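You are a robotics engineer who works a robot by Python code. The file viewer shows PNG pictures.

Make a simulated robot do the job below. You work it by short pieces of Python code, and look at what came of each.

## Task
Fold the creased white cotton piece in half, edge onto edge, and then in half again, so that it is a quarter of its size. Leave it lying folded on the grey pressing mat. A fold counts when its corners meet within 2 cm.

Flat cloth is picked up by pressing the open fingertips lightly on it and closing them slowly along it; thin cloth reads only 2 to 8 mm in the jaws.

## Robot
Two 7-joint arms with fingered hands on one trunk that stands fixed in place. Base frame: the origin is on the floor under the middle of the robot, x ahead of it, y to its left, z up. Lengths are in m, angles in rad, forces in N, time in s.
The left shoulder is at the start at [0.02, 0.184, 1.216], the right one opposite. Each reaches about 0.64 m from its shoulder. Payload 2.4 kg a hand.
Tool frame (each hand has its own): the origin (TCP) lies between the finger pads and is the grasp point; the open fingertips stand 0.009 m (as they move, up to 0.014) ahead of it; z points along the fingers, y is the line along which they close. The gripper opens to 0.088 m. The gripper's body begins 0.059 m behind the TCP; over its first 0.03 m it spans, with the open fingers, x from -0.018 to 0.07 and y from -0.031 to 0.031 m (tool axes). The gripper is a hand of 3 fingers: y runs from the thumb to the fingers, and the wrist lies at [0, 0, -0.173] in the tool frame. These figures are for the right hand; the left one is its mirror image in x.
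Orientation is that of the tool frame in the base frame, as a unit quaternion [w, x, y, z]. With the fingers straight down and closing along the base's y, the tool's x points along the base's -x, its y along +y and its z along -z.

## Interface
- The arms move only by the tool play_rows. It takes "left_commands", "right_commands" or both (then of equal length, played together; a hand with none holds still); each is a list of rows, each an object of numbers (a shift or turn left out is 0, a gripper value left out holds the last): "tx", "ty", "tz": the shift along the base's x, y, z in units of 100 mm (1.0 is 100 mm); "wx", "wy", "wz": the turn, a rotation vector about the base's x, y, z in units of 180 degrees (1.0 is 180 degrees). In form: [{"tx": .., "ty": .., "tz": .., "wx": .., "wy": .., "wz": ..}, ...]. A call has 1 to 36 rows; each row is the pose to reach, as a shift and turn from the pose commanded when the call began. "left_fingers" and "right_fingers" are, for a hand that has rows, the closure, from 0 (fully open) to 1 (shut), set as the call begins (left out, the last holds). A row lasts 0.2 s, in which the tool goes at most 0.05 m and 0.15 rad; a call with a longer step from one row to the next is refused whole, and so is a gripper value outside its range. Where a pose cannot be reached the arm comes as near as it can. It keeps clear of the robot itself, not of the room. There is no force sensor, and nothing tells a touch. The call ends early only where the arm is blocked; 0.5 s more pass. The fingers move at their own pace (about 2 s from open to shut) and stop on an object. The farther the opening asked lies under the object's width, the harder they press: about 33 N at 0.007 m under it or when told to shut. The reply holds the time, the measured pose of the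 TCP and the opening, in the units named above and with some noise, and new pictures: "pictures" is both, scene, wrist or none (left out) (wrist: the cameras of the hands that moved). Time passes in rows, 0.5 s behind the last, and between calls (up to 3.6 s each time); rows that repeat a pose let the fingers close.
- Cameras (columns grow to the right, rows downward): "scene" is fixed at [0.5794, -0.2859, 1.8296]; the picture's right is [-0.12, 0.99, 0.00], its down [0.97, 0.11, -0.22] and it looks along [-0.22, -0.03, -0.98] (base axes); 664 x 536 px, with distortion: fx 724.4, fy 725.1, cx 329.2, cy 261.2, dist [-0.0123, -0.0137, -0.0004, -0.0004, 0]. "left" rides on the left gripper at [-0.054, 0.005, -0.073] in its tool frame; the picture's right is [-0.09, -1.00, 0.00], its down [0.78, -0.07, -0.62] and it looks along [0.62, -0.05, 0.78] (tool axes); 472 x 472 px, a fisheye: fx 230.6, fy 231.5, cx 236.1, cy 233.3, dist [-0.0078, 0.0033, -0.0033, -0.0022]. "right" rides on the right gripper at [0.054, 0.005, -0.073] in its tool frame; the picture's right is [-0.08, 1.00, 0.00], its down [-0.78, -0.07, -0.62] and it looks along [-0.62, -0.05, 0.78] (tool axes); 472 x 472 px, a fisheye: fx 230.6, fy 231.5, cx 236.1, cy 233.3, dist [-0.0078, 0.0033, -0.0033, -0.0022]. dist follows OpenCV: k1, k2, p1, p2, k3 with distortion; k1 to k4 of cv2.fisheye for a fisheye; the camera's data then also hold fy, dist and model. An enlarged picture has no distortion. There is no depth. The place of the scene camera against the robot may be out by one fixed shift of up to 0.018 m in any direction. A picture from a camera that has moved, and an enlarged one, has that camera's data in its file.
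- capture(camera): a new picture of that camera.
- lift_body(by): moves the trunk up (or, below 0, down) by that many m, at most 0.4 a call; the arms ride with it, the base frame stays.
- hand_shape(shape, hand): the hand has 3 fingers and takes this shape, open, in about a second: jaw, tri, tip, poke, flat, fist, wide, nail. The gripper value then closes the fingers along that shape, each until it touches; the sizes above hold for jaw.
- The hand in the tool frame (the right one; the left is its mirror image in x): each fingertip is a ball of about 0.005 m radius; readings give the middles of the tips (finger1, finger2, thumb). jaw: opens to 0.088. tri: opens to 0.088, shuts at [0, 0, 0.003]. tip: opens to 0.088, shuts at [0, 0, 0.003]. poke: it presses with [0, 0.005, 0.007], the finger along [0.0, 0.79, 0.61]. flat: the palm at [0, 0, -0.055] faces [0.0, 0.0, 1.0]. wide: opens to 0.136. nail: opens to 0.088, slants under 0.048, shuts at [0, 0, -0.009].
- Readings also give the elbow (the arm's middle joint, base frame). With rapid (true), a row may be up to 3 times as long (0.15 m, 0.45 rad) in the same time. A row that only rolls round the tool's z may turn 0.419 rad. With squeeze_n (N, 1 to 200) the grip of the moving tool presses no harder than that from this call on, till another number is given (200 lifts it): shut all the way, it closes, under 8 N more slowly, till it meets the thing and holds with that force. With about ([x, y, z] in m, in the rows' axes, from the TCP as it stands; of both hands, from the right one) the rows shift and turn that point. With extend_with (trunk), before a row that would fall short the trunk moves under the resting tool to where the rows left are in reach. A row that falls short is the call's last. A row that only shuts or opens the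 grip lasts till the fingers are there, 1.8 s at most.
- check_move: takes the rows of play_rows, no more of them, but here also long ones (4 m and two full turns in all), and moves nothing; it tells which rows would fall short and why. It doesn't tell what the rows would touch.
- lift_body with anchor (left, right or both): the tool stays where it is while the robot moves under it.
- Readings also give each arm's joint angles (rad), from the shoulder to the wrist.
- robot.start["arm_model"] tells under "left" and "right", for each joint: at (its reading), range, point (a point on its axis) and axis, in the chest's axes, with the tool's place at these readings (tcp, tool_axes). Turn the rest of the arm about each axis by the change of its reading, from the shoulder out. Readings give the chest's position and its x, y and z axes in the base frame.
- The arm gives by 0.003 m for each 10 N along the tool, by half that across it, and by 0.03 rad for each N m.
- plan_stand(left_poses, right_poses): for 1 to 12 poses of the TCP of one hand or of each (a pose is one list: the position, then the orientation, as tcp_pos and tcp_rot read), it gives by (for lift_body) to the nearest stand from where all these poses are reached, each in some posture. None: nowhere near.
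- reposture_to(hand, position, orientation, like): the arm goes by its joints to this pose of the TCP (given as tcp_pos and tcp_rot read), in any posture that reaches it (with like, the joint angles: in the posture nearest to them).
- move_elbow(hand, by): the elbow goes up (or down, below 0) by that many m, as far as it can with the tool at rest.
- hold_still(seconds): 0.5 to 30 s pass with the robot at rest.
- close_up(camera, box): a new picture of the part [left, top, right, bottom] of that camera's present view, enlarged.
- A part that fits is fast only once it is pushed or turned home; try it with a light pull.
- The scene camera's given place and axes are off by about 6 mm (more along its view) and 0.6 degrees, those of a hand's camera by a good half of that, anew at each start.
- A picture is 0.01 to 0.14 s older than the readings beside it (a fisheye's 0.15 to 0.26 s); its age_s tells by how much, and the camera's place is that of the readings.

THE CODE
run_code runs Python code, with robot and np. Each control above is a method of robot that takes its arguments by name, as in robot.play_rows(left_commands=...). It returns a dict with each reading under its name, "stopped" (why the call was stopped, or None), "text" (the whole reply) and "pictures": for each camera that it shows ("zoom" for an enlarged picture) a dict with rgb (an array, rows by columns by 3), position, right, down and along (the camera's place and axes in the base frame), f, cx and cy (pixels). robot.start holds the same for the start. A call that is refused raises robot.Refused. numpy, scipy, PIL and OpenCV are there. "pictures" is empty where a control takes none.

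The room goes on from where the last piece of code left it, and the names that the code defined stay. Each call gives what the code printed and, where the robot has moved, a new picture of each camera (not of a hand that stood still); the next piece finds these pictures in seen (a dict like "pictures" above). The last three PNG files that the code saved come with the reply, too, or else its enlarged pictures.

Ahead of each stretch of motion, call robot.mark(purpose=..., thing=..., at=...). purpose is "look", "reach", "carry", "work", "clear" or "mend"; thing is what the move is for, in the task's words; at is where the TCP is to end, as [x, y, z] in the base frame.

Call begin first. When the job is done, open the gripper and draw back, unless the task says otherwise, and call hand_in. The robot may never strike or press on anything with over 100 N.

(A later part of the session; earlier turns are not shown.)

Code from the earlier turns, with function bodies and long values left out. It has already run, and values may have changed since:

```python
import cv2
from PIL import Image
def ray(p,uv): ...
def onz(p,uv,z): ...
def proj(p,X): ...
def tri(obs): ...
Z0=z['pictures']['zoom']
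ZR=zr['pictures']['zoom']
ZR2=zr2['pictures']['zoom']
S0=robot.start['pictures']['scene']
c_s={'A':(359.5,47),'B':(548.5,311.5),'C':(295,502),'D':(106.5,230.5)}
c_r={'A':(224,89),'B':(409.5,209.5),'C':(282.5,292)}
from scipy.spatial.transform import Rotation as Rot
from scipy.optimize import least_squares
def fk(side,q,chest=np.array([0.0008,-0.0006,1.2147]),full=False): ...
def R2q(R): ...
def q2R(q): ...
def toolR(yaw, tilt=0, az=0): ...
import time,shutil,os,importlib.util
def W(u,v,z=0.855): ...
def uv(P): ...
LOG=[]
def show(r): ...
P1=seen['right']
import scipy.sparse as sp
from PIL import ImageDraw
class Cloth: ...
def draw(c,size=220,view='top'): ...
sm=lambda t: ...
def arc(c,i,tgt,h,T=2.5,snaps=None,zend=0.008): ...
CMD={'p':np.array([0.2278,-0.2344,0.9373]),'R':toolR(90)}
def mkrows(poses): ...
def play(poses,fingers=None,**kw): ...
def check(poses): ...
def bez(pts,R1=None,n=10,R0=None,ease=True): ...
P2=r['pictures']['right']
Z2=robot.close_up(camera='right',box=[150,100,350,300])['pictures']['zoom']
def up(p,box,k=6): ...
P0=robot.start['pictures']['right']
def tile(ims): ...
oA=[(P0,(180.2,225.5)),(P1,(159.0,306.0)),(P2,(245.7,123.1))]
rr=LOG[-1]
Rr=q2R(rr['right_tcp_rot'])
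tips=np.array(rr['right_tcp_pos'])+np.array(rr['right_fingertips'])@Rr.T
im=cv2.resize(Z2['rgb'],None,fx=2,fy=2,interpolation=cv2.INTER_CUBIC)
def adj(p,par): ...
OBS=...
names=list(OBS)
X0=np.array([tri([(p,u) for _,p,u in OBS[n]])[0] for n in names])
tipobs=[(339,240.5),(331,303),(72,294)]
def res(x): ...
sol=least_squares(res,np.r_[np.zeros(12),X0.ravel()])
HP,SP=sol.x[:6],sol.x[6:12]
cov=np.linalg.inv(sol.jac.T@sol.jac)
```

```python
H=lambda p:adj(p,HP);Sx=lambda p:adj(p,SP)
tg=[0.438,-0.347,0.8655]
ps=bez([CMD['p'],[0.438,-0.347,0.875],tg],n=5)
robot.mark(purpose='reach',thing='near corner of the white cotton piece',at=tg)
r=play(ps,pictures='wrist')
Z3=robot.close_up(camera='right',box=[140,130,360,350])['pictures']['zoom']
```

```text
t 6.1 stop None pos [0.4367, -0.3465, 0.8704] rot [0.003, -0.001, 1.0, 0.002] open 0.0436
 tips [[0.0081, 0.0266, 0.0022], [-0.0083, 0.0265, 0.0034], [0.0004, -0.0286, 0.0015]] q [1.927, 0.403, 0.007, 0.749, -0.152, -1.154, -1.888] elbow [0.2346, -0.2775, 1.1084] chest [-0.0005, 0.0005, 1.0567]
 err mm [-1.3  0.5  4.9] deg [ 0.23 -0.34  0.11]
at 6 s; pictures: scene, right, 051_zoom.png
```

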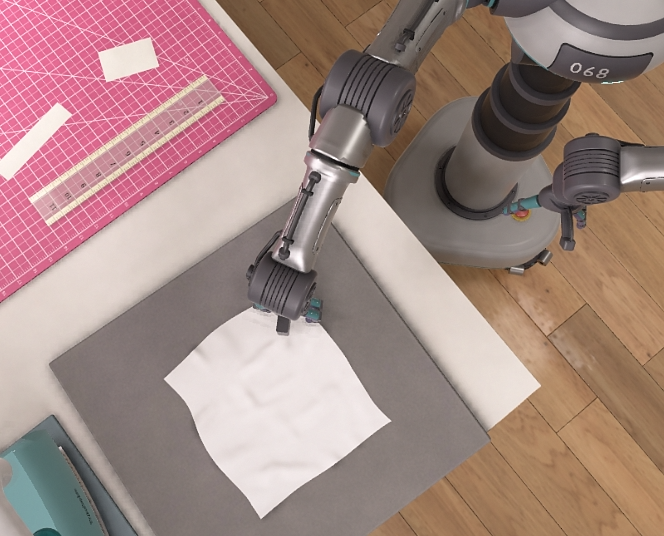

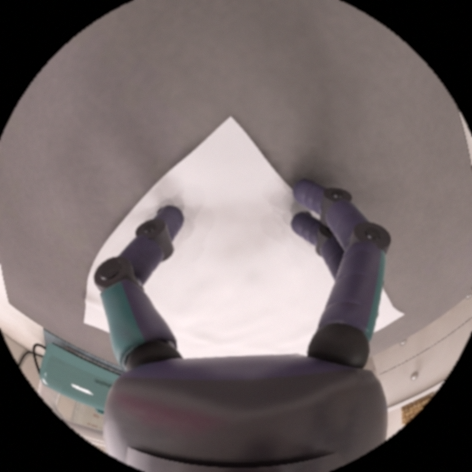

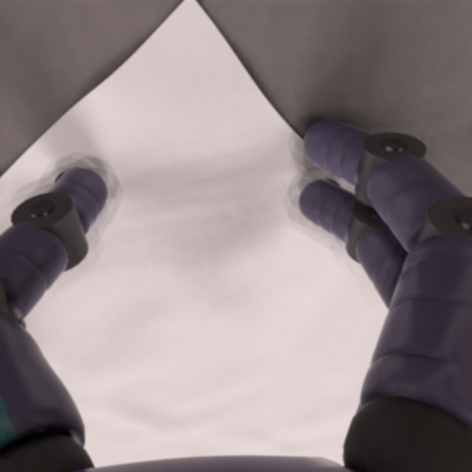

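```python
P3=robot.capture(camera='right')['pictures']['right'];print(P3['position'])
Z3b=robot.close_up(camera='right',box=[270,160,350,240])['pictures']['zoom']
Z3c=robot.close_up(camera='right',box=[130,180,210,260])['pictures']['zoom']
ZS=robot.close_up(camera='scene',box=[235,265,345,355])['pictures']['zoom']
Image.fromarray(tile([Z3c['rgb'],Z3b['rgb'],up(P3,(211,100,251,140),10)])).save('a.png');Image.fromarray(ZS['rgb']).save('b.png')
print(LOG[-1]['text'])
print(fk('right',LOG[-1]['right_joint angles'],np.array([0,0,1.0555]))[0],fk('right',LOG[-2]['right_joint angles'],np.array([0,0,1.0555]))[0])
```

```text
[ 0.3832 -0.3421  0.9433]
time_s: 6.1
left_tcp_pos: [0.273, -0.0223, 0.9014]
left_tcp_rot: [-0.001, -0.001, 1.0, 0.0]
left_opening: 0.0879
left_shape: jaw
left_fingertips: [[-0.0074, 0.0486, 0.0029], [0.0086, 0.0496, 0.0033], [-0.0003, -0.0496, 0.0028]]
left_joint angles: [1.965, 0.113, 1.237, 1.789, 1.913, 1.227, -0.021]
left_elbow: [0.2467, 0.1861, 1.1391]
right_tcp_pos: [0.4367, -0.3465, 0.8704]
right_tcp_rot: [0.003, -0.001, 1.0, 0.002]
right_opening: 0.0436
right_shape: jaw
right_fingertips: [[0.0081, 0.0266, 0.0022], [-0.0083, 0.0265, 0.0034], [0.0004, -0.0286, 0.0015]]
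right_joint angles: [1.927, 0.403, 0.007, 0.749, -0.152, -1.154, -1.888]
right_elbow: [0.2346, -0.2775, 1.1084]
right joints allow a turn about the tool's z of: [5.236, -1.222]
trunk travel left (down, up): [-0.269, 0.561]
chest position: [-0.0005, 0.0005, 1.0567]
chest axes: [[1.0, -0.0001, 0.0008], [0.0001, 1.0, -0.0005], [-0.0008, 0.0005, 1.0]]
[ 0.43667635 -0.3469205   0.86967873] [ 0.43029504 -0.35329565  0.89660968]
at 6 s; pictures: a.png, b.png
```

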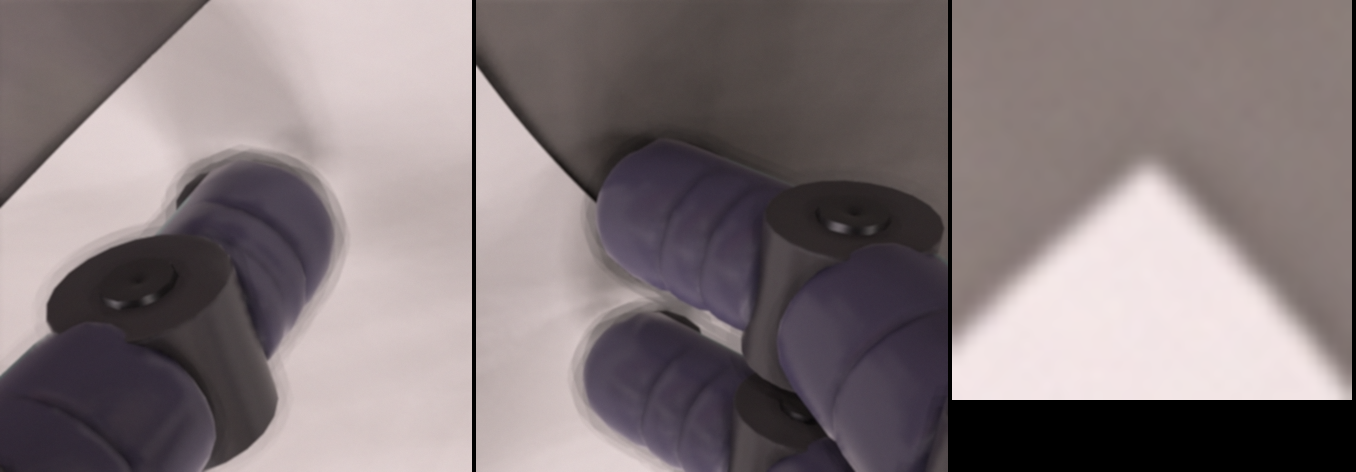

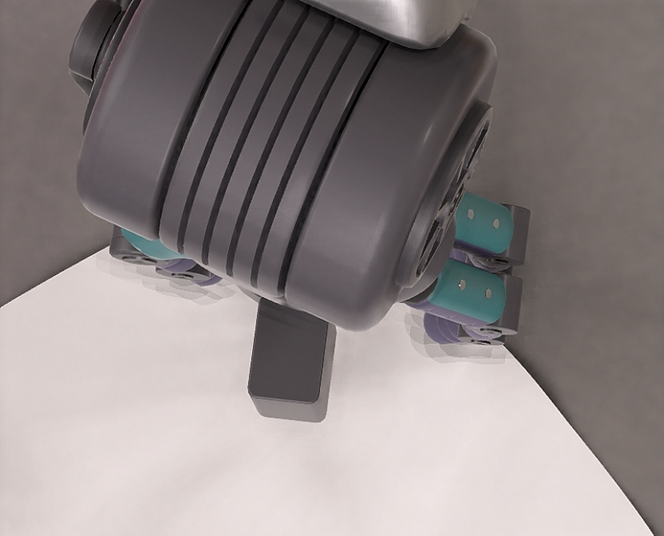

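```python
tg=np.array([0.438,-0.347,0.868])
robot.mark(purpose='work',thing='pinch the near corner of the white cotton piece',at=list(tg))
r=play([(tg,CMD['R'])]*8,fingers=1.0,squeeze_n=7,pictures='wrist')
Z4=robot.close_up(camera='right',box=[130,100,350,320])['pictures']['zoom']
```

```text
t 8.2 stop None pos [0.4365, -0.3436, 0.8708] rot [0.002, -0.001, 1.0, 0.0] open 0.0239
 tips [[0.0076, 0.0038, 0.0031], [-0.0075, 0.0194, 0.0032], [-0.0004, -0.0218, 0.0023]] q [1.93, 0.398, 0.005, 0.754, -0.154, -1.154, -1.883] elbow [0.2352, -0.2799, 1.1085] chest [0.0, 0.0006, 1.0566]
 err mm [-1.5  3.4  2.8] deg [-0.   -0.23  0.11]
at 9 s; pictures: scene, right, 058_zoom.png
```

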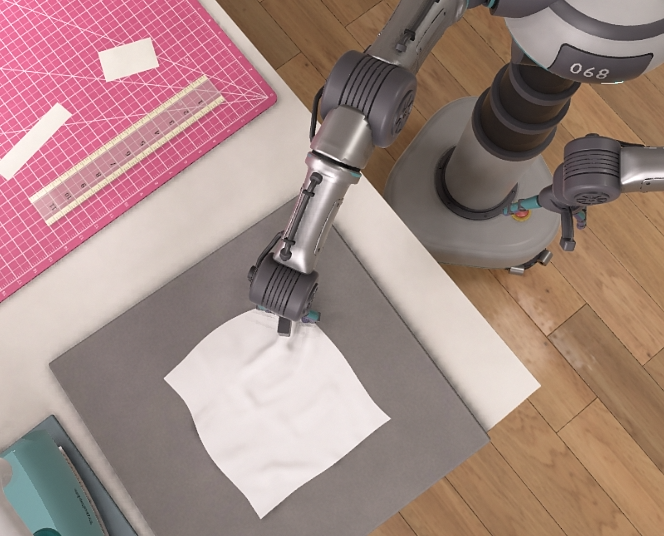

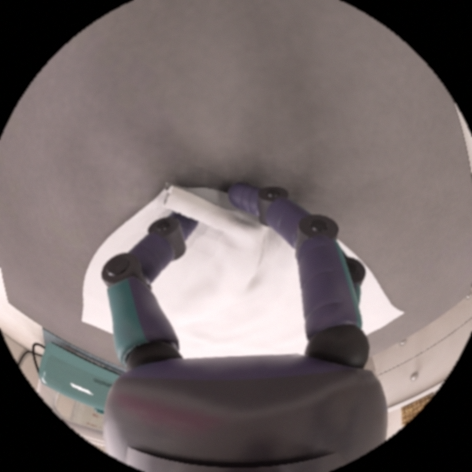

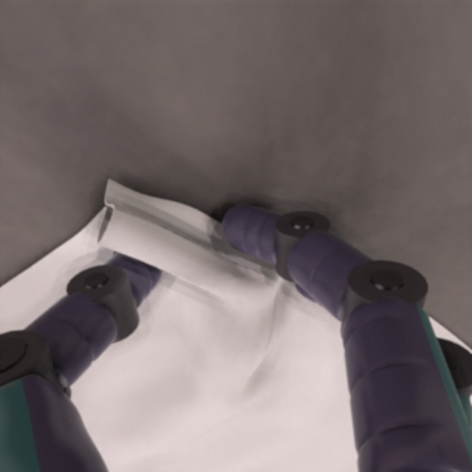

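```python
tg=np.array([0.438,-0.347,0.8698])
robot.mark(purpose='work',thing='pinch the near corner of the white cotton piece',at=list(tg))
r=play([(tg,CMD['R'])]*4,fingers=1.0,squeeze_n=15,pictures='wrist')
Z4=robot.close_up(camera='right',box=[130,100,350,320])['pictures']['zoom']
```

```text
t 9.9 stop None pos [0.4359, -0.3481, 0.8684] rot [0.0, -0.001, 1.0, 0.0] open 0.0069
 tips [[0.0076, -0.006, 0.001], [-0.0082, 0.0007, -0.0011], [0.001, -0.0097, -0.0002]] q [1.93, 0.4, 0.003, 0.757, -0.155, -1.152, -1.883] elbow [0.2373, -0.2777, 1.111] chest [-0.0, -0.0004, 1.0563]
 err mm [-2.1 -1.1 -1.4] deg [0.   0.   0.11]
at 10 s; pictures: scene, right, 061_zoom.png
```

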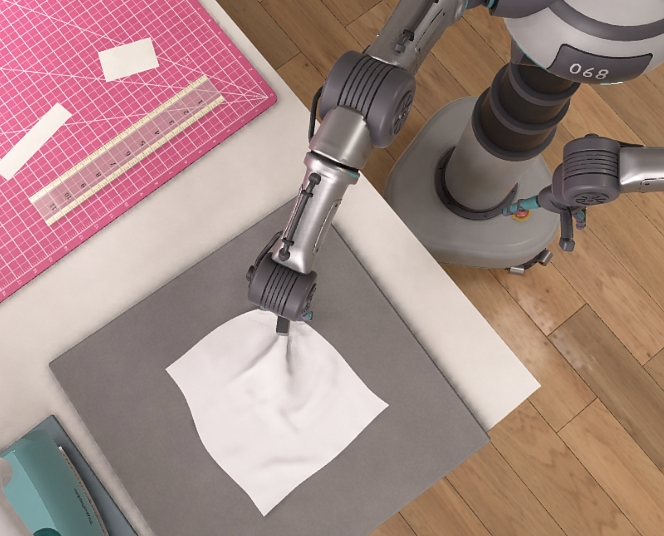

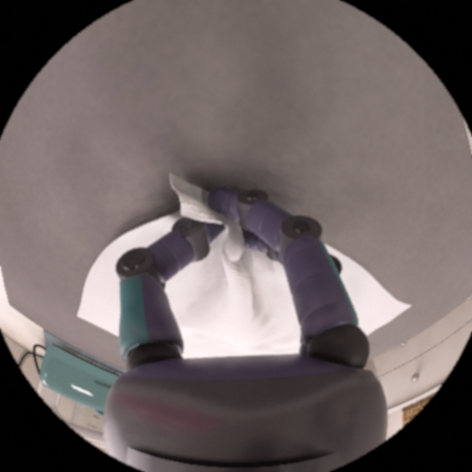

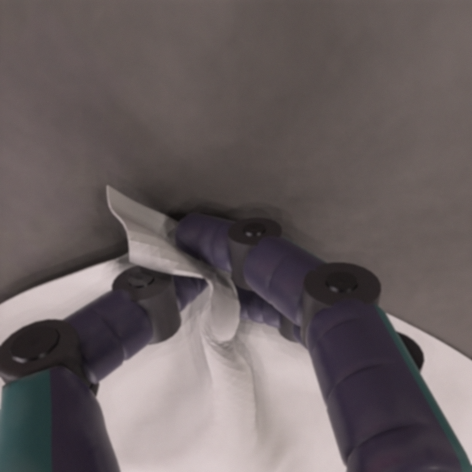

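```python
O=np.array([0.2652,-0.3454]);U=np.array([0.741,0.672]);U/=np.linalg.norm(U);V=np.array([U[1],-U[0]])
tg=np.array([0.395,-0.347,0.93])
ps=bez([CMD['p'],[0.438,-0.347,0.90],tg],n=7)
robot.mark(purpose='carry',thing='white cotton piece, nearer on the mat',at=list(tg))
r=play(ps,pictures='both')
ZS=robot.close_up(camera='scene',box=[140,230,420,500])['pictures']['zoom']
ZL=robot.close_up(camera='left',box=[352,100,472,280])['pictures']['zoom']
```

```text
t 11.7 stop None pos [0.3917, -0.3451, 0.9287] rot [0.0, -0.001, 1.0, 0.0] open 0.0065
 tips [[0.0076, -0.006, 0.001], [-0.0082, 0.0007, -0.0011], [0.001, -0.0097, -0.0002]] q [2.325, 0.419, -0.106, 1.201, -0.229, -1.072, -1.845] elbow [0.1949, -0.2805, 1.1877] chest [-0.0, -0.0004, 1.0563]
 err mm [-3.3  1.9 -1.3] deg [0.   0.   0.11]
at 12 s; pictures: scene, right, 064_zoom.png, 065_zoom.png
```

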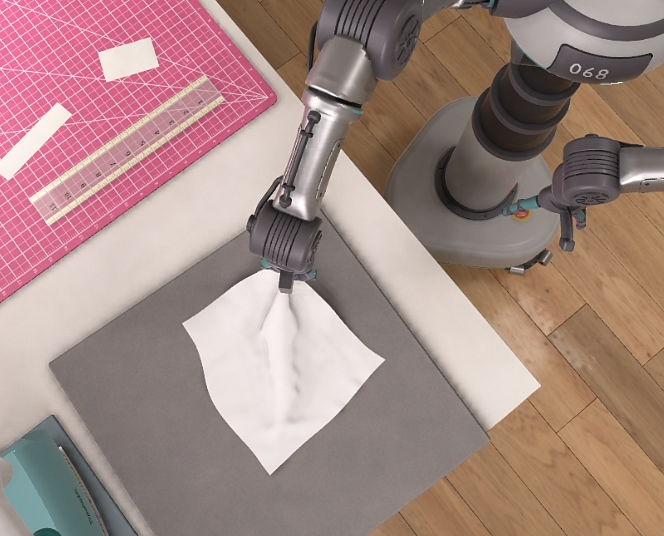

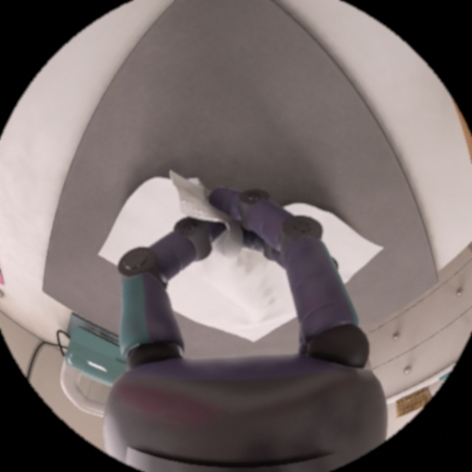

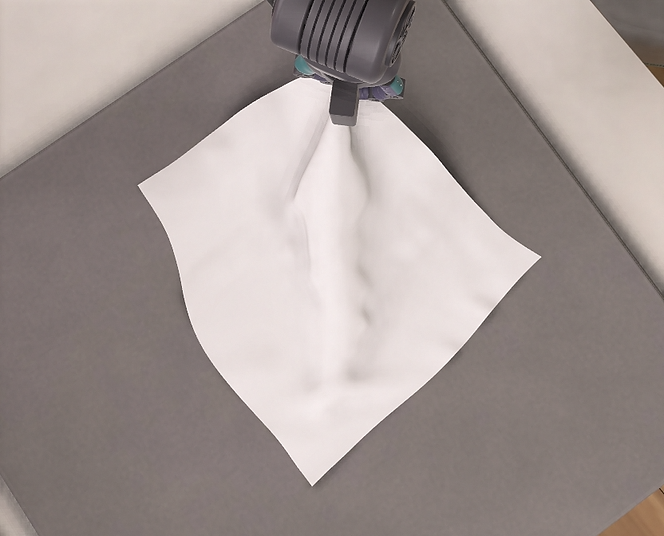

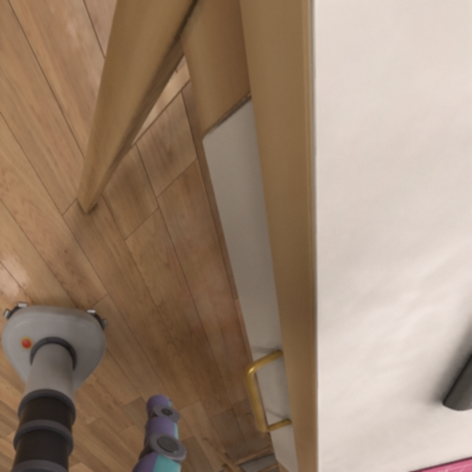

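```python
ZS5=ZS;P5=robot.capture(camera='right')['pictures']['right']
for k,u in dict(B=(541,257),C=(312,486),D=(138,185)).items():
    X=onz(Sx(ZS5),u,0.861)[0];print(k,X.round(3),uv(X).round(3))
for k,u in c_s.items():
    X=onz(Sx(Z0),u,0.861)[0];print('start',k,X.round(3),uv(X).round(3))
Z5=robot.close_up(camera='right',box=[80,130,400,370])['pictures']['zoom']
def simimg(c,p,off,shape=None):
    X=np.c_[O+(c.x[:,:1]+off[0])*U+(c.x[:,1:2]+off[1])*V,c.x[:,2]+0.861]
    h,w=p['rgb'].shape[:2];im=Image.new('RGB',(w,h),(120,115,115));d=ImageDraw.Draw(im);q=proj(p,X)
    n=np.cross(X[c.T[:,1]]-X[c.T[:,0]],X[c.T[:,2]]-X[c.T[:,0]]);n/=np.linalg.norm(n,axis=1,keepdims=True)
    dep=np.linalg.norm(X[c.T].mean(1)-p['position'],axis=1)
    for t in np.argsort(-dep):
        b=int(100+150*abs(n[t]@[0.1,-0.4,0.9]));d.polygon([tuple(a) for a in q[c.T[t]]],fill=(b,b,b))
    return np.array(im)
t0=time.time();ims=[]
for leg in(0.008,0.015,0.025):
  for dg in(0,1):
    c=Cloth(N=17,leg=leg,diag=dg,k=25,mu=0.6);c.dt*=0.62;c.x[:,2]+=1e-4*np.exp(-((c.g[:,0]-c.g[:,1])/0.02)**2)*20
    ids=[c.near((0.042,0.013)),c.near((0.013,0.042))];p0=c.x[ids].copy();m=p0.mean(0);p1=m+(p0-m)*0.12
    c.run(0.7,ids,lambda t:p0+(p1-p0)*sm(t));dl=np.array([-0.033,-0.030,0.06])
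    c.run(1.0,ids,lambda t:p1+dl*np.array([sm(t)**1.5,sm(t)**1.5,sm(t)]));c.run(0.3,ids,lambda t:p1+dl)
    print(leg,dg,(c.x[[17*16,17*17-1,16]]+[0.1,0.093,0]).round(3).tolist())
    ims.append(cv2.resize(simimg(c,Sx(ZS5),(0.1,0.093)),None,fx=.6,fy=.6))
Image.fromarray(np.vstack([tile(ims[0::2]),tile(ims[1::2])])).save('a.png');Image.fromarray(Z5['rgb']).save('b.png');print(time.time()-t0)
```

```text
B [ 0.49  -0.212  0.861] [0.256 0.052]
C [ 0.655 -0.346  0.861] [0.289 0.262]
D [ 0.474 -0.49   0.861] [0.057 0.247]
start A [ 0.403 -0.347  0.861] [0.101 0.093]
start B [ 0.569 -0.196  0.861] [0.325 0.093]
start C [ 0.71  -0.35   0.861] [0.327 0.302]
start D [ 0.55  -0.503  0.861] [0.105 0.308]
0.008 0 [[0.257, 0.049, -0.0], [0.281, 0.263, 0.0], [0.056, 0.241, 0.0]]
0.008 1 [[0.265, 0.064, 0.0], [0.267, 0.253, 0.0], [0.069, 0.251, 0.0]]
0.015 0 [[0.254, 0.052, 0.0], [0.286, 0.265, 0.0], [0.063, 0.241, 0.0]]
0.015 1 [[0.26, 0.066, 0.0], [0.278, 0.254, 0.0], [0.052, 0.245, 0.0]]
0.025 0 [[0.259, 0.048, 0.0], [0.283, 0.262, 0.0], [0.058, 0.246, 0.0]]
0.025 1 [[0.26, 0.039, 0.0], [0.278, 0.254, 0.0], [0.051, 0.253, 0.0]]
10.125592470169067
at 12 s; pictures: a.png, b.png
```

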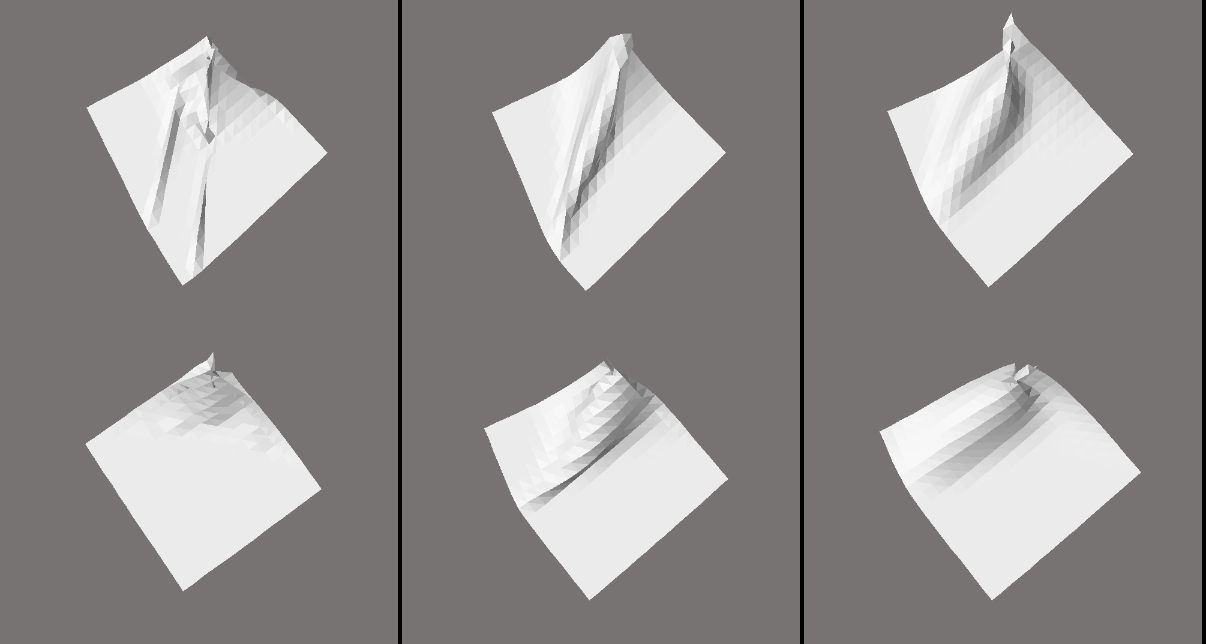

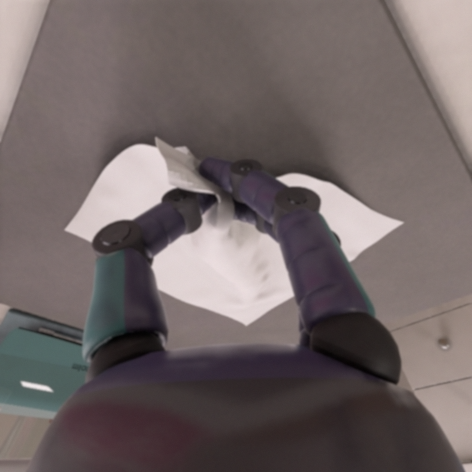

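```python
tg=np.array([0.331,-0.348,0.8705])
ps=bez([CMD['p'],[0.36,-0.348,0.90],[0.345,-0.348,0.878],tg],n=8)
check(ps)
robot.mark(purpose='carry',thing='white cotton piece, nearer on the mat',at=list(tg))
r=play(ps,pictures='scene')
robot.mark(purpose='clear',thing='white cotton piece',at=list(tg))
r=play([(tg,CMD['R'])]*3,fingers=0.5,pictures='both')
```

```text
every row is in reach
right fingertips at the last pose, as now bent (base frame): [[0.321, -0.354, 0.869], [0.337, -0.347, 0.871], [0.329, -0.357, 0.87]]
t 13.6 stop None pos [0.3301, -0.3484, 0.8701] rot [0.0, -0.001, 1.0, 0.0] open 0.0066
 tips [[0.0076, -0.006, 0.001], [-0.0082, 0.0007, -0.0011], [0.001, -0.0097, -0.0002]] q [2.424, 0.48, -0.223, 1.653, -0.309, -0.691, -1.822] elbow [0.1779, -0.3008, 1.1964] chest [-0.0, -0.0004, 1.0563]
 err mm [-0.9 -0.4 -0.4] deg [0.   0.   0.11]
t 15.4 stop None pos [0.3302, -0.3484, 0.8699] rot [0.0, -0.001, 1.0, 0.0] open 0.019
 tips [[0.008, 0.0122, 0.0014], [-0.0077, 0.0069, 0.0007], [-0.0005, -0.0085, -0.0005]] q [2.424, 0.48, -0.223, 1.651, -0.307, -0.691, -1.822] elbow [0.1779, -0.3008, 1.1964] chest [-0.0, -0.0003, 1.0562]
 err mm [-0.8 -0.4 -0.6] deg [0.   0.   0.11]
at 16 s; pictures: scene, right
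```

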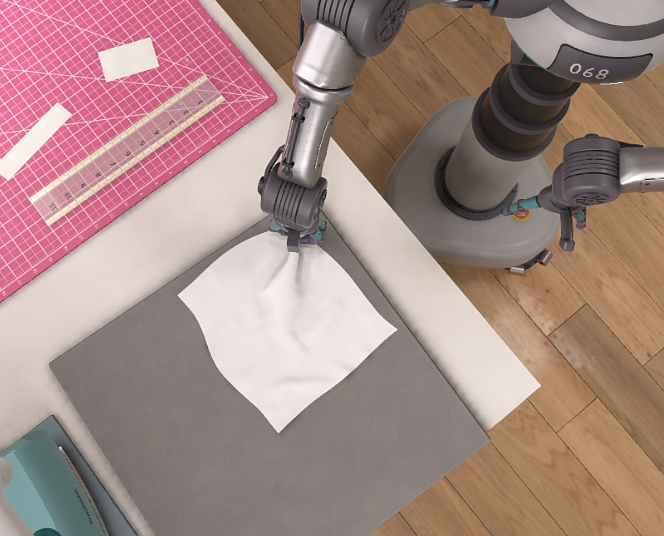

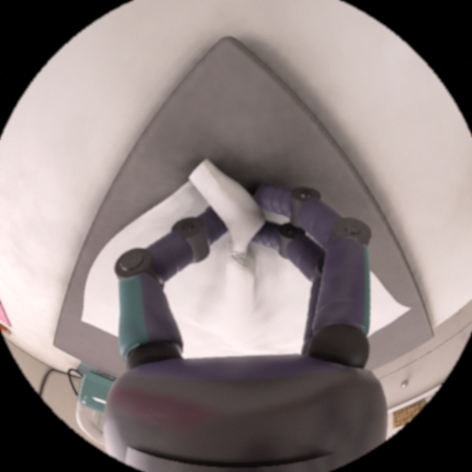

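```python
r=robot.capture(camera='right');print(r['text'])
Z6=robot.close_up(camera='right',box=[130,100,350,320])['pictures']['zoom']
ZS=robot.close_up(camera='scene',box=[150,190,420,450])['pictures']['zoom']
```

```text
taken
at 16 s; pictures: 074_zoom.png, 075_zoom.png
```

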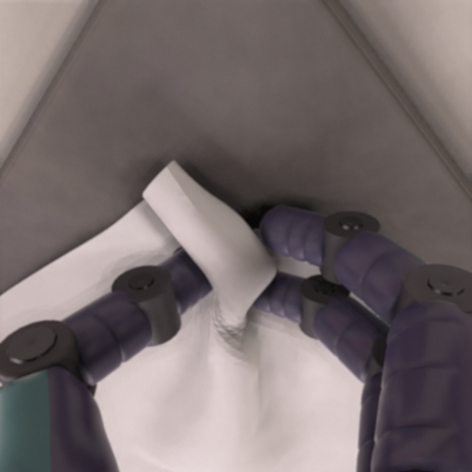

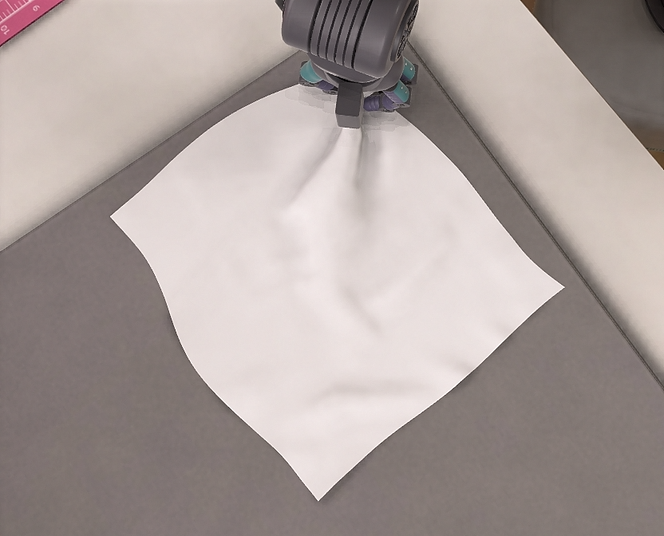

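```python
p0=CMD['p'].copy();tg=p0+[0,0,0.055]
ps=[(p0,CMD['R'])]*3+bez([p0,tg],n=5)
robot.mark(purpose='clear',thing='white cotton piece',at=list(tg))
r=play(ps,fingers=0.5,squeeze_n=200,pictures='both')
Z6=robot.close_up(camera='right',box=[90,90,390,370])['pictures']['zoom']
ZS=robot.close_up(camera='scene',box=[150,190,420,450])['pictures']['zoom']
```

```text
t 17.7 stop None pos [0.3295, -0.348, 0.9255] rot [0.0, -0.001, 1.0, 0.0] open 0.0435
 tips [[0.0077, 0.0275, 0.0032], [-0.0077, 0.027, 0.0027], [0.0003, -0.028, 0.0031]] q [2.583, 0.426, -0.271, 1.639, -0.264, -0.855, -1.857] elbow [0.1564, -0.2896, 1.2238] chest [-0.0, -0.0004, 1.0558]
 err mm [-1.5  0.  -0. ] deg [0.   0.   0.11]
at 18 s; pictures: scene, right, 077_zoom.png, 078_zoom.png
```

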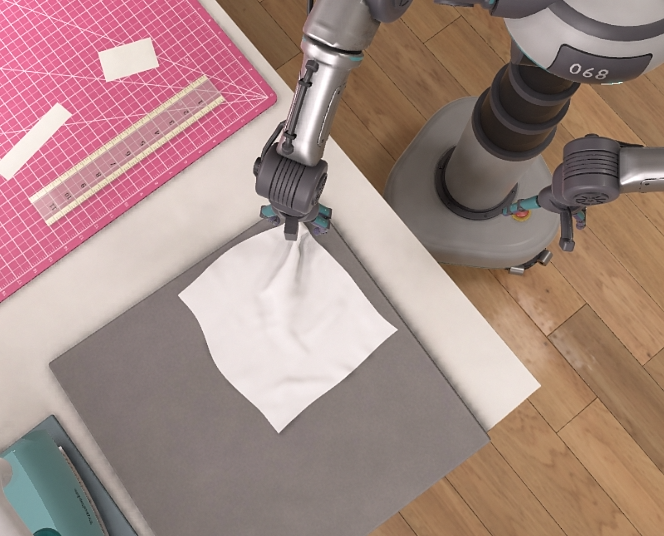

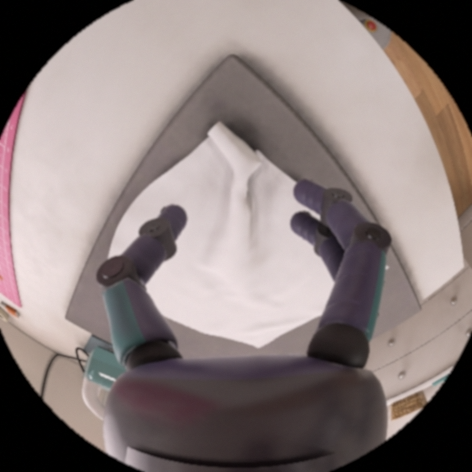

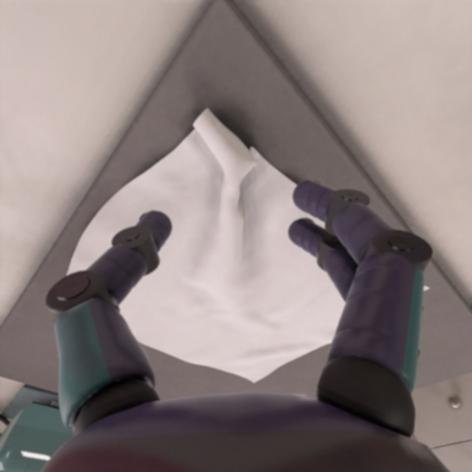

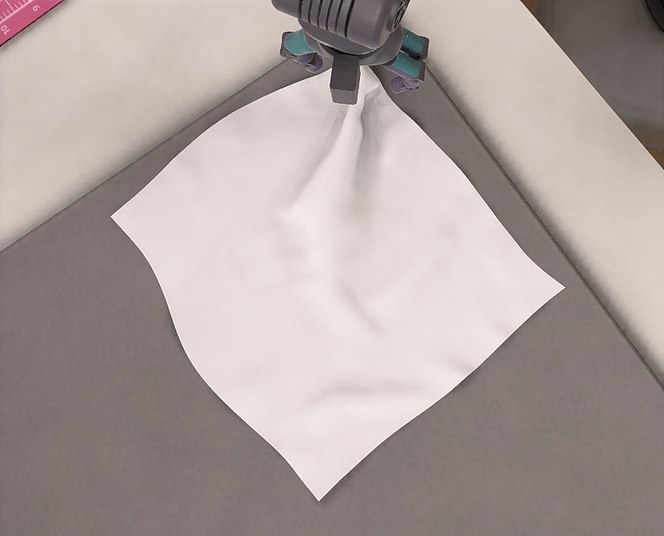

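```python
ZS6=ZS;P6=robot.capture(camera='right')['pictures']['right']
Z6b=robot.close_up(camera='right',box=[190,105,290,205])['pictures']['zoom']
ZSb=robot.close_up(camera='scene',box=[245,205,355,295])['pictures']['zoom']
def enh(im,lo=1,hi=99.9):
    g=im.astype(float).mean(2);a,b=np.percentile(g[g>g.max()*0.6],[lo,hi]);return np.repeat(np.clip((g-a)/(b-a)*235+20,0,255).astype(np.uint8)[...,None],3,2)
Image.fromarray(tile([cv2.resize(Z6b['rgb'],None,fx=1.5,fy=1.5,interpolation=cv2.INTER_CUBIC),ZSb['rgb']])).save('a.png')
Image.fromarray(tile([enh(Z0['rgb']),enh(ZS6['rgb'])])).save('b.png')
for k,u in dict(B=(565,287.5),C=(319,501),D=(110,216.5)).items():
    X=onz(Sx(ZS6),u,0.861)[0];print(k,X.round(3),uv(X).round(3))
```

```text
B [ 0.448 -0.199  0.861] [0.233 0.014]
C [ 0.602 -0.341  0.861] [0.252 0.223]
D [ 0.436 -0.503  0.861] [0.021 0.232]
at 18 s; pictures: a.png, b.png
```

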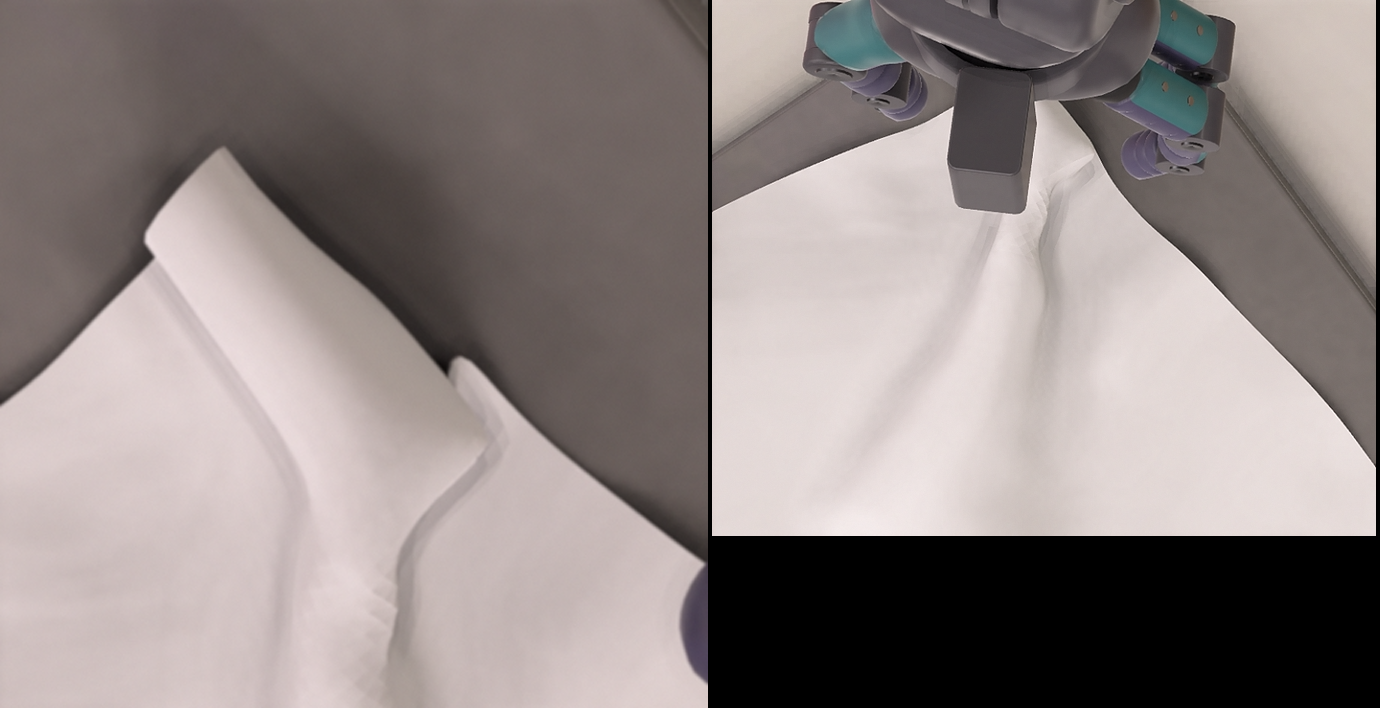

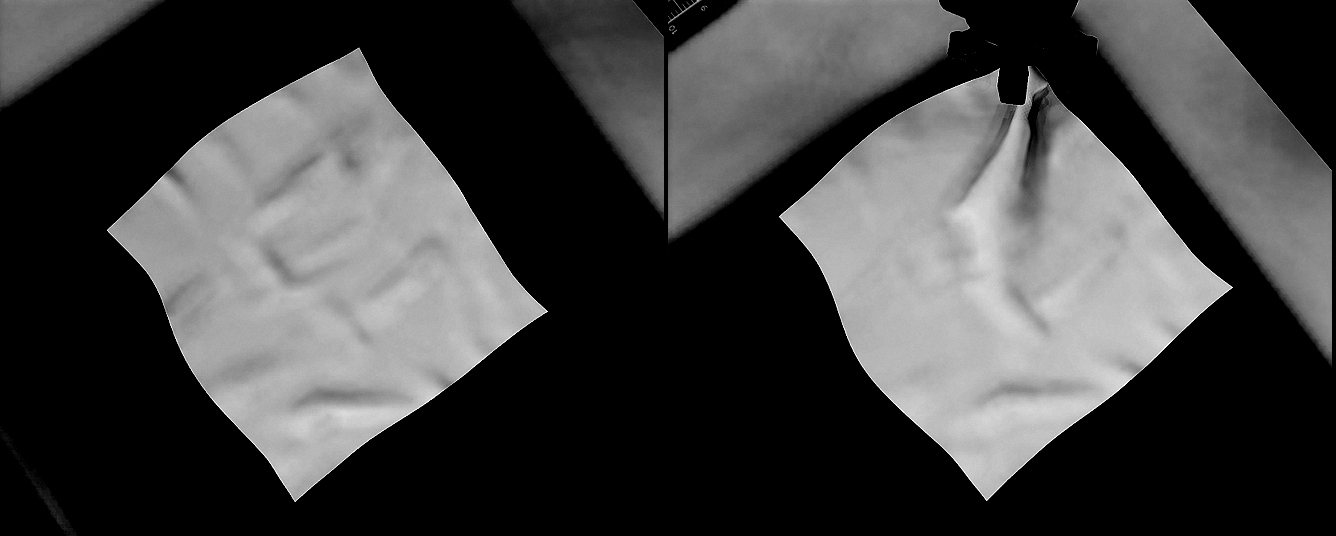

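```python
from scipy.spatial import cKDTree
print('hump',tri([(H(Z6b),(487/1.5,440/1.5)),(Sx(ZSb),(380,157))]))
print('leg',tri([(H(Z6b),(460/1.5,358/1.5)),(Sx(ZSb),(388,167))]))
class Cloth2(Cloth):
    def __init__(s,N=19,leg=0.012,mu=0.8,muc=0.5,diag=2,k=25,damp=4.,**kw):
        super().__init__(N=N,leg=leg,mu=mu,diag=diag,k=k,damp=damp,**kw);s.muc=muc;s.h=0.225/(N-1);s.th=0.002
        lam=sp.linalg.eigsh(s.Q,1,return_eigenvectors=False)[0]
        s.dt=1.45/np.sqrt((7.5*k+lam)/s.m);s.gc=s.g[s.T].mean(1);s.C=None;s.kc=k*0.25
    def contacts(s):
        x=s.x;a,b,c=x[s.T[:,0]],x[s.T[:,1]],x[s.T[:,2]]
        M=cKDTree(x).sparse_distance_matrix(cKDTree((a+b+c)/3),s.h*0.85,output_type='ndarray');i,t=M['i'],M['j']
        k=np.linalg.norm(s.g[i]-s.gc[t],axis=1)>1.3*s.h;i,t=i[k],t[k];s.C=None
        if not len(i):return
        e1,e2,w=b[t]-a[t],c[t]-a[t],x[i]-a[t];n=np.cross(e1,e2);n2=(n*n).sum(1)
        g=(np.cross(e1,w)*n).sum(1)/n2;be=(np.cross(w,e2)*n).sum(1)/n2;al=1-g-be;n/=np.sqrt(n2)[:,None];d=(w*n).sum(1)
        k=(np.minimum(np.minimum(al,be),g)>-0.08)&(abs(d)<s.th+0.003)
        if not k.any():return
        i,t,n,d=i[k],t[k],n[k],d[k];m=len(i);s.n=n*np.sign(d)[:,None]
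        s.C=sp.csr_matrix((np.c_[np.ones(m),-al[k],-be[k],-g[k]].ravel(),np.c_[i,s.T[t]].ravel(),np.arange(m+1)*4),shape=(m,len(x)));s.Ct=s.C.T.tocsr()
    def run(s,T,ids=None,fn=None):
        dt=s.dt;ns=int(T/dt)
        for it in range(ns):
            if it%12==0:s.contacts()
            d=s.D@s.x;l=np.sqrt(np.einsum('ij,ij->i',d,d));dv=np.einsum('ij,ij->i',s.D@s.v,d)/l
            f=-(s.Dt@(d*(s.k*(l-s.l0+dt*0.15*dv)/l)[:,None]))-s.Q@(s.x+dt*0.15*s.v)
            if s.C is not None:
                dd=np.einsum('ij,ij->i',s.C@s.x,s.n);vr=s.C@s.v;vn=np.einsum('ij,ij->i',vr,s.n)
                fn_=np.maximum(s.kc*(s.th-dd)-0.03*s.m/dt*vn,0)*(dd<s.th);vt=vr-vn[:,None]*s.n;sp_=np.sqrt(np.einsum('ij,ij->i',vt,vt))+1e-12
                f+=s.Ct@(fn_[:,None]*s.n-vt*np.minimum(s.muc*fn_/sp_,0.08*s.m/dt)[:,None])
            s.v+=dt/s.m*f;s.v[:,2]-=9.81*dt;s.v*=1-s.damp*dt
            pen=np.maximum(-(s.x[:,2]/dt+s.v[:,2]),0);s.v[:,2]+=pen
            vt=np.hypot(s.v[:,0],s.v[:,1])+1e-12;s.v[:,:2]*=np.maximum(1-s.mu*pen/vt,0)[:,None]
            if ids is not None: s.v[ids]=(fn((it+1)/ns)-s.x[ids])/dt
            s.x+=dt*s.v
import scipy.sparse.linalg
def predrag(leg,mu,dg,N=19):
    c=Cloth2(N=N,leg=leg,diag=dg,mu=mu);c.x[:,2]+=2e-3*np.exp(-((c.g[:,0]-c.g[:,1])/0.02)**2-(c.g[:,0]/0.06)**2)
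    ids=[c.near((0.05,0.012)),c.near((0.012,0.045))];p0=c.x[ids].copy();m=p0.mean(0);p1=m+(p0-m)*0.15
    c.run(0.6,ids,lambda t:p0+(p1-p0)*sm(t));s1=c.x.copy();dl=np.array([-0.033,-0.030,0.06]);d2=np.array([-0.079,-0.071,0.002])
    c.run(0.8,ids,lambda t:p1+dl*np.array([sm(t)**1.5,sm(t)**1.5,sm(t)]));im1=simimg(c,Sx(ZS5),(0.1,0.093))
    c.run(0.8,ids,lambda t:p1+dl+(d2-dl)*sm(t));c.run(0.5)
    N=c.N;print(leg,mu,dg,'pinch B,C,D mm',((s1[[N*(N-1),N*N-1,N-1],:2]-c.g[[N*(N-1),N*N-1,N-1]])*1000).round().tolist(),'hmax',c.x[:,2].max().round(3))
    return c,im1,simimg(c,Sx(ZS6),(0.1,0.093))
t0=time.time();ims=[];ims2=[]
for leg in(0.007,0.011,0.016):
    c,a,b=predrag(leg,1.0,2);ims.append(cv2.resize(a,None,fx=.6,fy=.6));ims2.append(cv2.resize(b,None,fx=.6,fy=.6))
Image.fromarray(np.vstack([tile(ims),tile(ims2)])).save('a.png');print(time.time()-t0)
```

```text
hump (array([ 0.32834104, -0.33518598,  0.87133892]), [np.float64(0.0010964854030245143), np.float64(0.00109648540302448)])
leg (array([ 0.32619633, -0.33520283,  0.8537385 ]), [np.float64(8.024762434573102e-05), np.float64(8.024762434574399e-05)])
0.007 1.0 2 pinch B,C,D mm [[-38.0, -5.0], [-7.0, -10.0], [-5.0, -32.0]] hmax 0.023
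0.011 1.0 2 pinch B,C,D mm [[-35.0, -8.0], [-3.0, -10.0], [-2.0, -31.0]] hmax 0.017
0.016 1.0 2 pinch B,C,D mm [[-32.0, -9.0], [-2.0, -9.0], [-2.0, -30.0]] hmax 0.019
13.493654489517212
at 18 s; pictures: a.png
```

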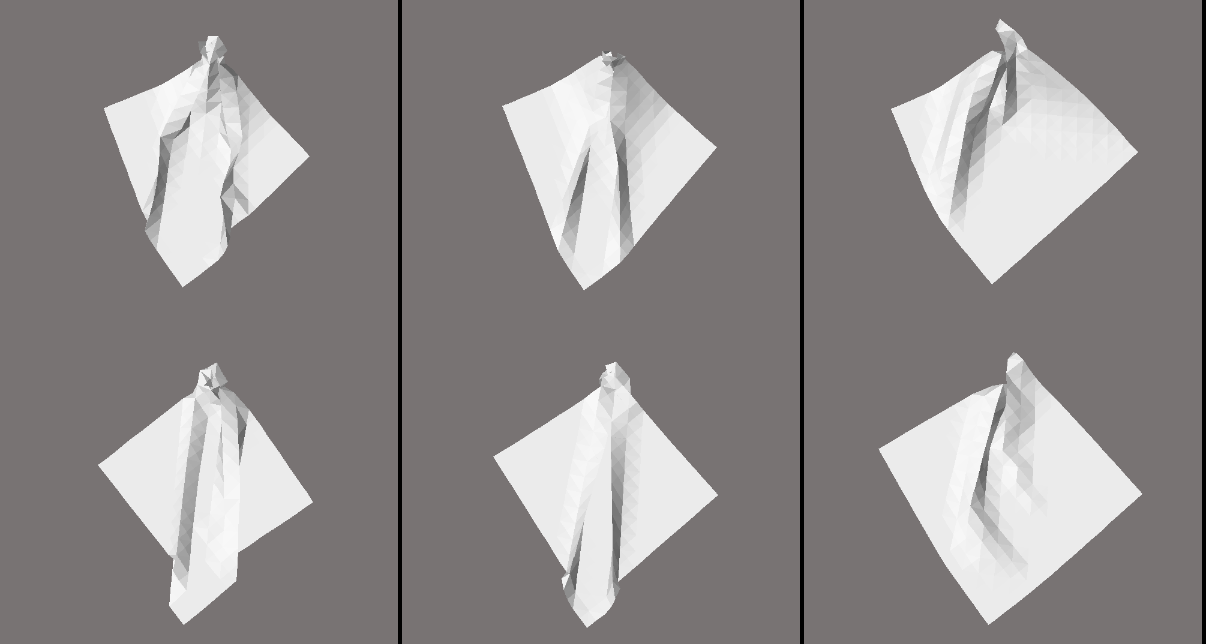

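```python
pts=np.array([(155,260),(305,490),(290,690),(460,358),(505,440),(410,550),(390,650),(0,405),(708,562)])/1.5
print(onz(H(Z6b),pts,0.862).round(4))
print('tip',onz(H(Z6b),(222/1.5,150/1.5),0.875).round(4))
def overlay(p,Xs,k=2,rad=0.005,cols=None):
    im=cv2.resize(p['rgb'],None,fx=k,fy=k,interpolation=cv2.INTER_CUBIC)
    for j,t in enumerate(Xs):
        t=np.array(t,float);q=proj(p,t)[0];rr_=rad/((t-p['position'])@p['along'])*p['f']
        cv2.circle(im,tuple(int(round((v+.5)*k)) for v in q),max(2,int(rr_*k)),(0,200,0) if cols is None else cols[j],1)
    return im
c0=np.array([0.345,-0.3455,0.864])
Xs=[c0+[dx,dy,0] for dx,dy in((-.008,.017),(.008,.017),(0,-.017))]
Image.fromarray(overlay(H(Z6),Xs)).save('a.png')
```

```text
[[ 0.312  -0.3637  0.862 ]
 [ 0.3354 -0.352   0.862 ]
 [ 0.3589 -0.3561  0.862 ]
 [ 0.3234 -0.3358  0.862 ]
 [ 0.332  -0.3315  0.862 ]
 [ 0.343  -0.3416  0.862 ]
 [ 0.3548 -0.3444  0.862 ]
 [ 0.3241 -0.3812  0.862 ]
 [ 0.3472 -0.3101  0.862 ]]
tip [[ 0.301  -0.3552  0.875 ]]
at 18 s; pictures: a.png
```

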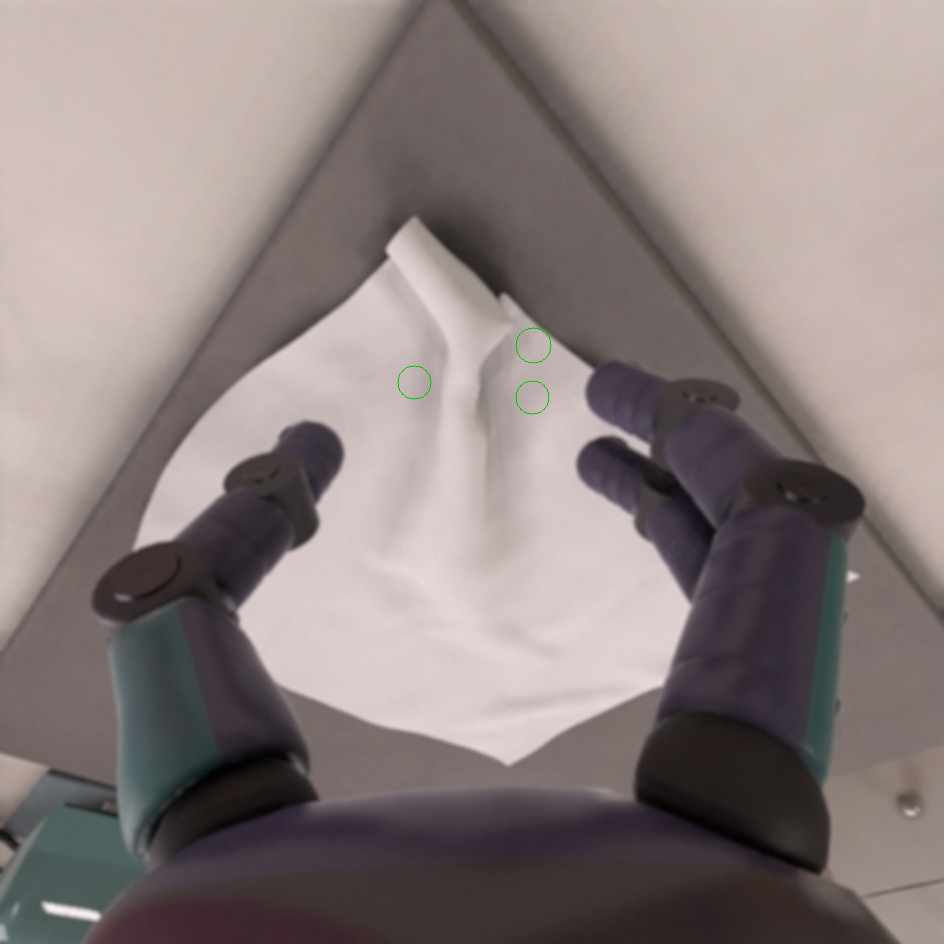

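```python
tg=np.array([0.346,-0.347,0.8697])
robot.mark(purpose='mend',thing='smooth the pleat at the corner of the white cotton piece',at=list(tg))
r=play(bez([CMD['p'],[0.346,-0.347,0.90],tg],n=6),fingers=0.70,pictures='wrist')
Za=robot.close_up(camera='right',box=[130,100,350,320])['pictures']['zoom']
r=play([(tg,CMD['R'])]*3,fingers=0.38,pictures='both')
Zb=robot.close_up(camera='right',box=[130,80,350,300])['pictures']['zoom']
```

```text
t 19.4 stop None pos [0.345, -0.3478, 0.8711] rot [0.0, -0.001, 1.0, 0.0] open 0.027
 tips [[0.0071, 0.0177, 0.0031], [-0.0084, 0.0173, 0.0031], [-0.0001, -0.018, 0.003]] q [2.377, 0.459, -0.202, 1.569, -0.262, -0.737, -1.845] elbow [0.1875, -0.2945, 1.1913] chest [-0.0003, -0.0001, 1.0559]
 err mm [-1.  -0.8  1.4] deg [0.   0.   0.11]
t 21.1 stop None pos [0.3441, -0.3463, 0.8712] rot [0.001, -0.001, 1.0, 0.0] open 0.0285
 tips [[0.0081, 0.017, 0.0025], [-0.0086, 0.0164, 0.0024], [0.0003, -0.018, 0.0011]] q [2.374, 0.461, -0.202, 1.569, -0.264, -0.733, -1.843] elbow [0.1839, -0.2956, 1.1892] chest [-0.0004, -0.0002, 1.0559]
 err mm [-1.9  0.7  1.5] deg [-0.   -0.11  0.11]
at 21 s; pictures: scene, right, 084_zoom.png, 086_zoom.png
```

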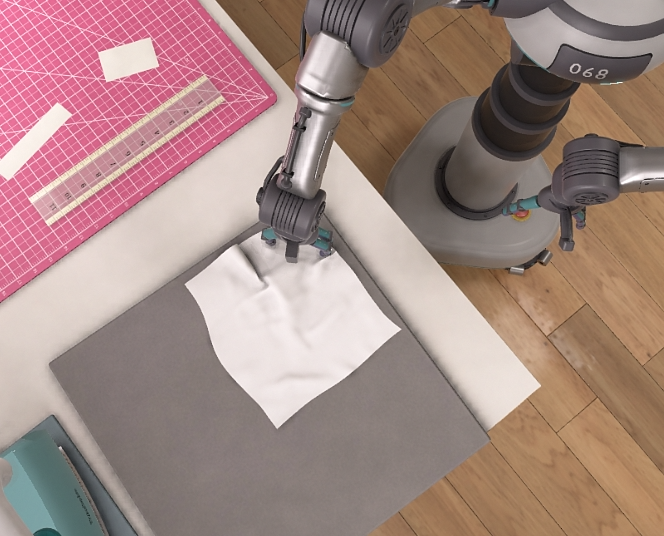

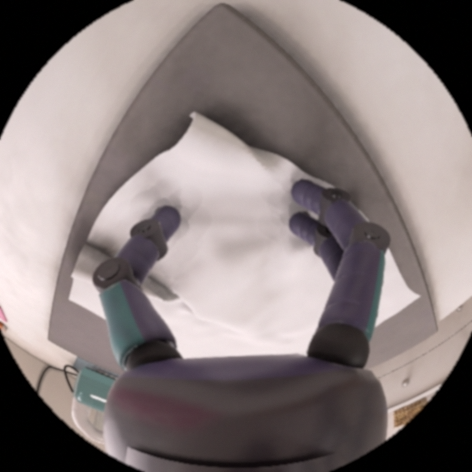

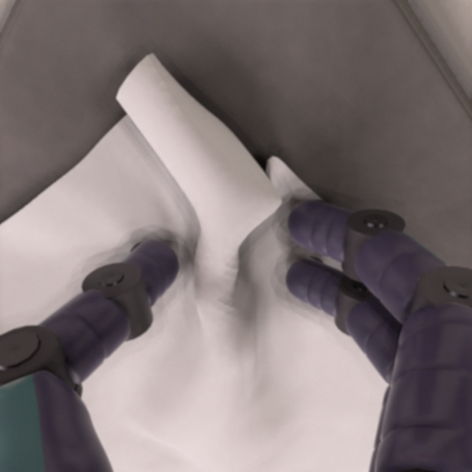

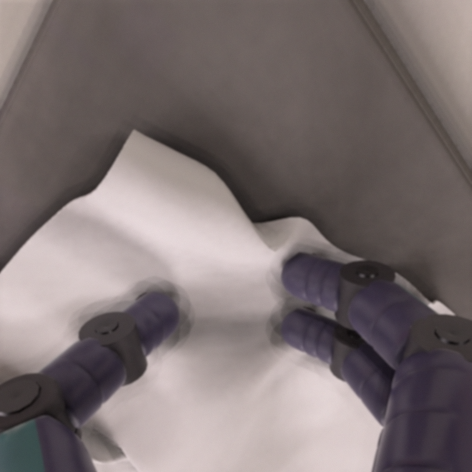

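```python
ZS7=robot.close_up(camera='scene',box=[150,190,420,450])['pictures']['zoom']
Z7=robot.close_up(camera='right',box=[60,90,430,370])['pictures']['zoom']
Image.fromarray(tile([ZS7['rgb'],enh(ZS7['rgb'])])).save('a.png');Image.fromarray(cv2.resize(Z7['rgb'],None,fx=1.7,fy=1.7,interpolation=cv2.INTER_CUBIC)).save('b.png')
```

```text
at 22 s; pictures: a.png, b.png
```

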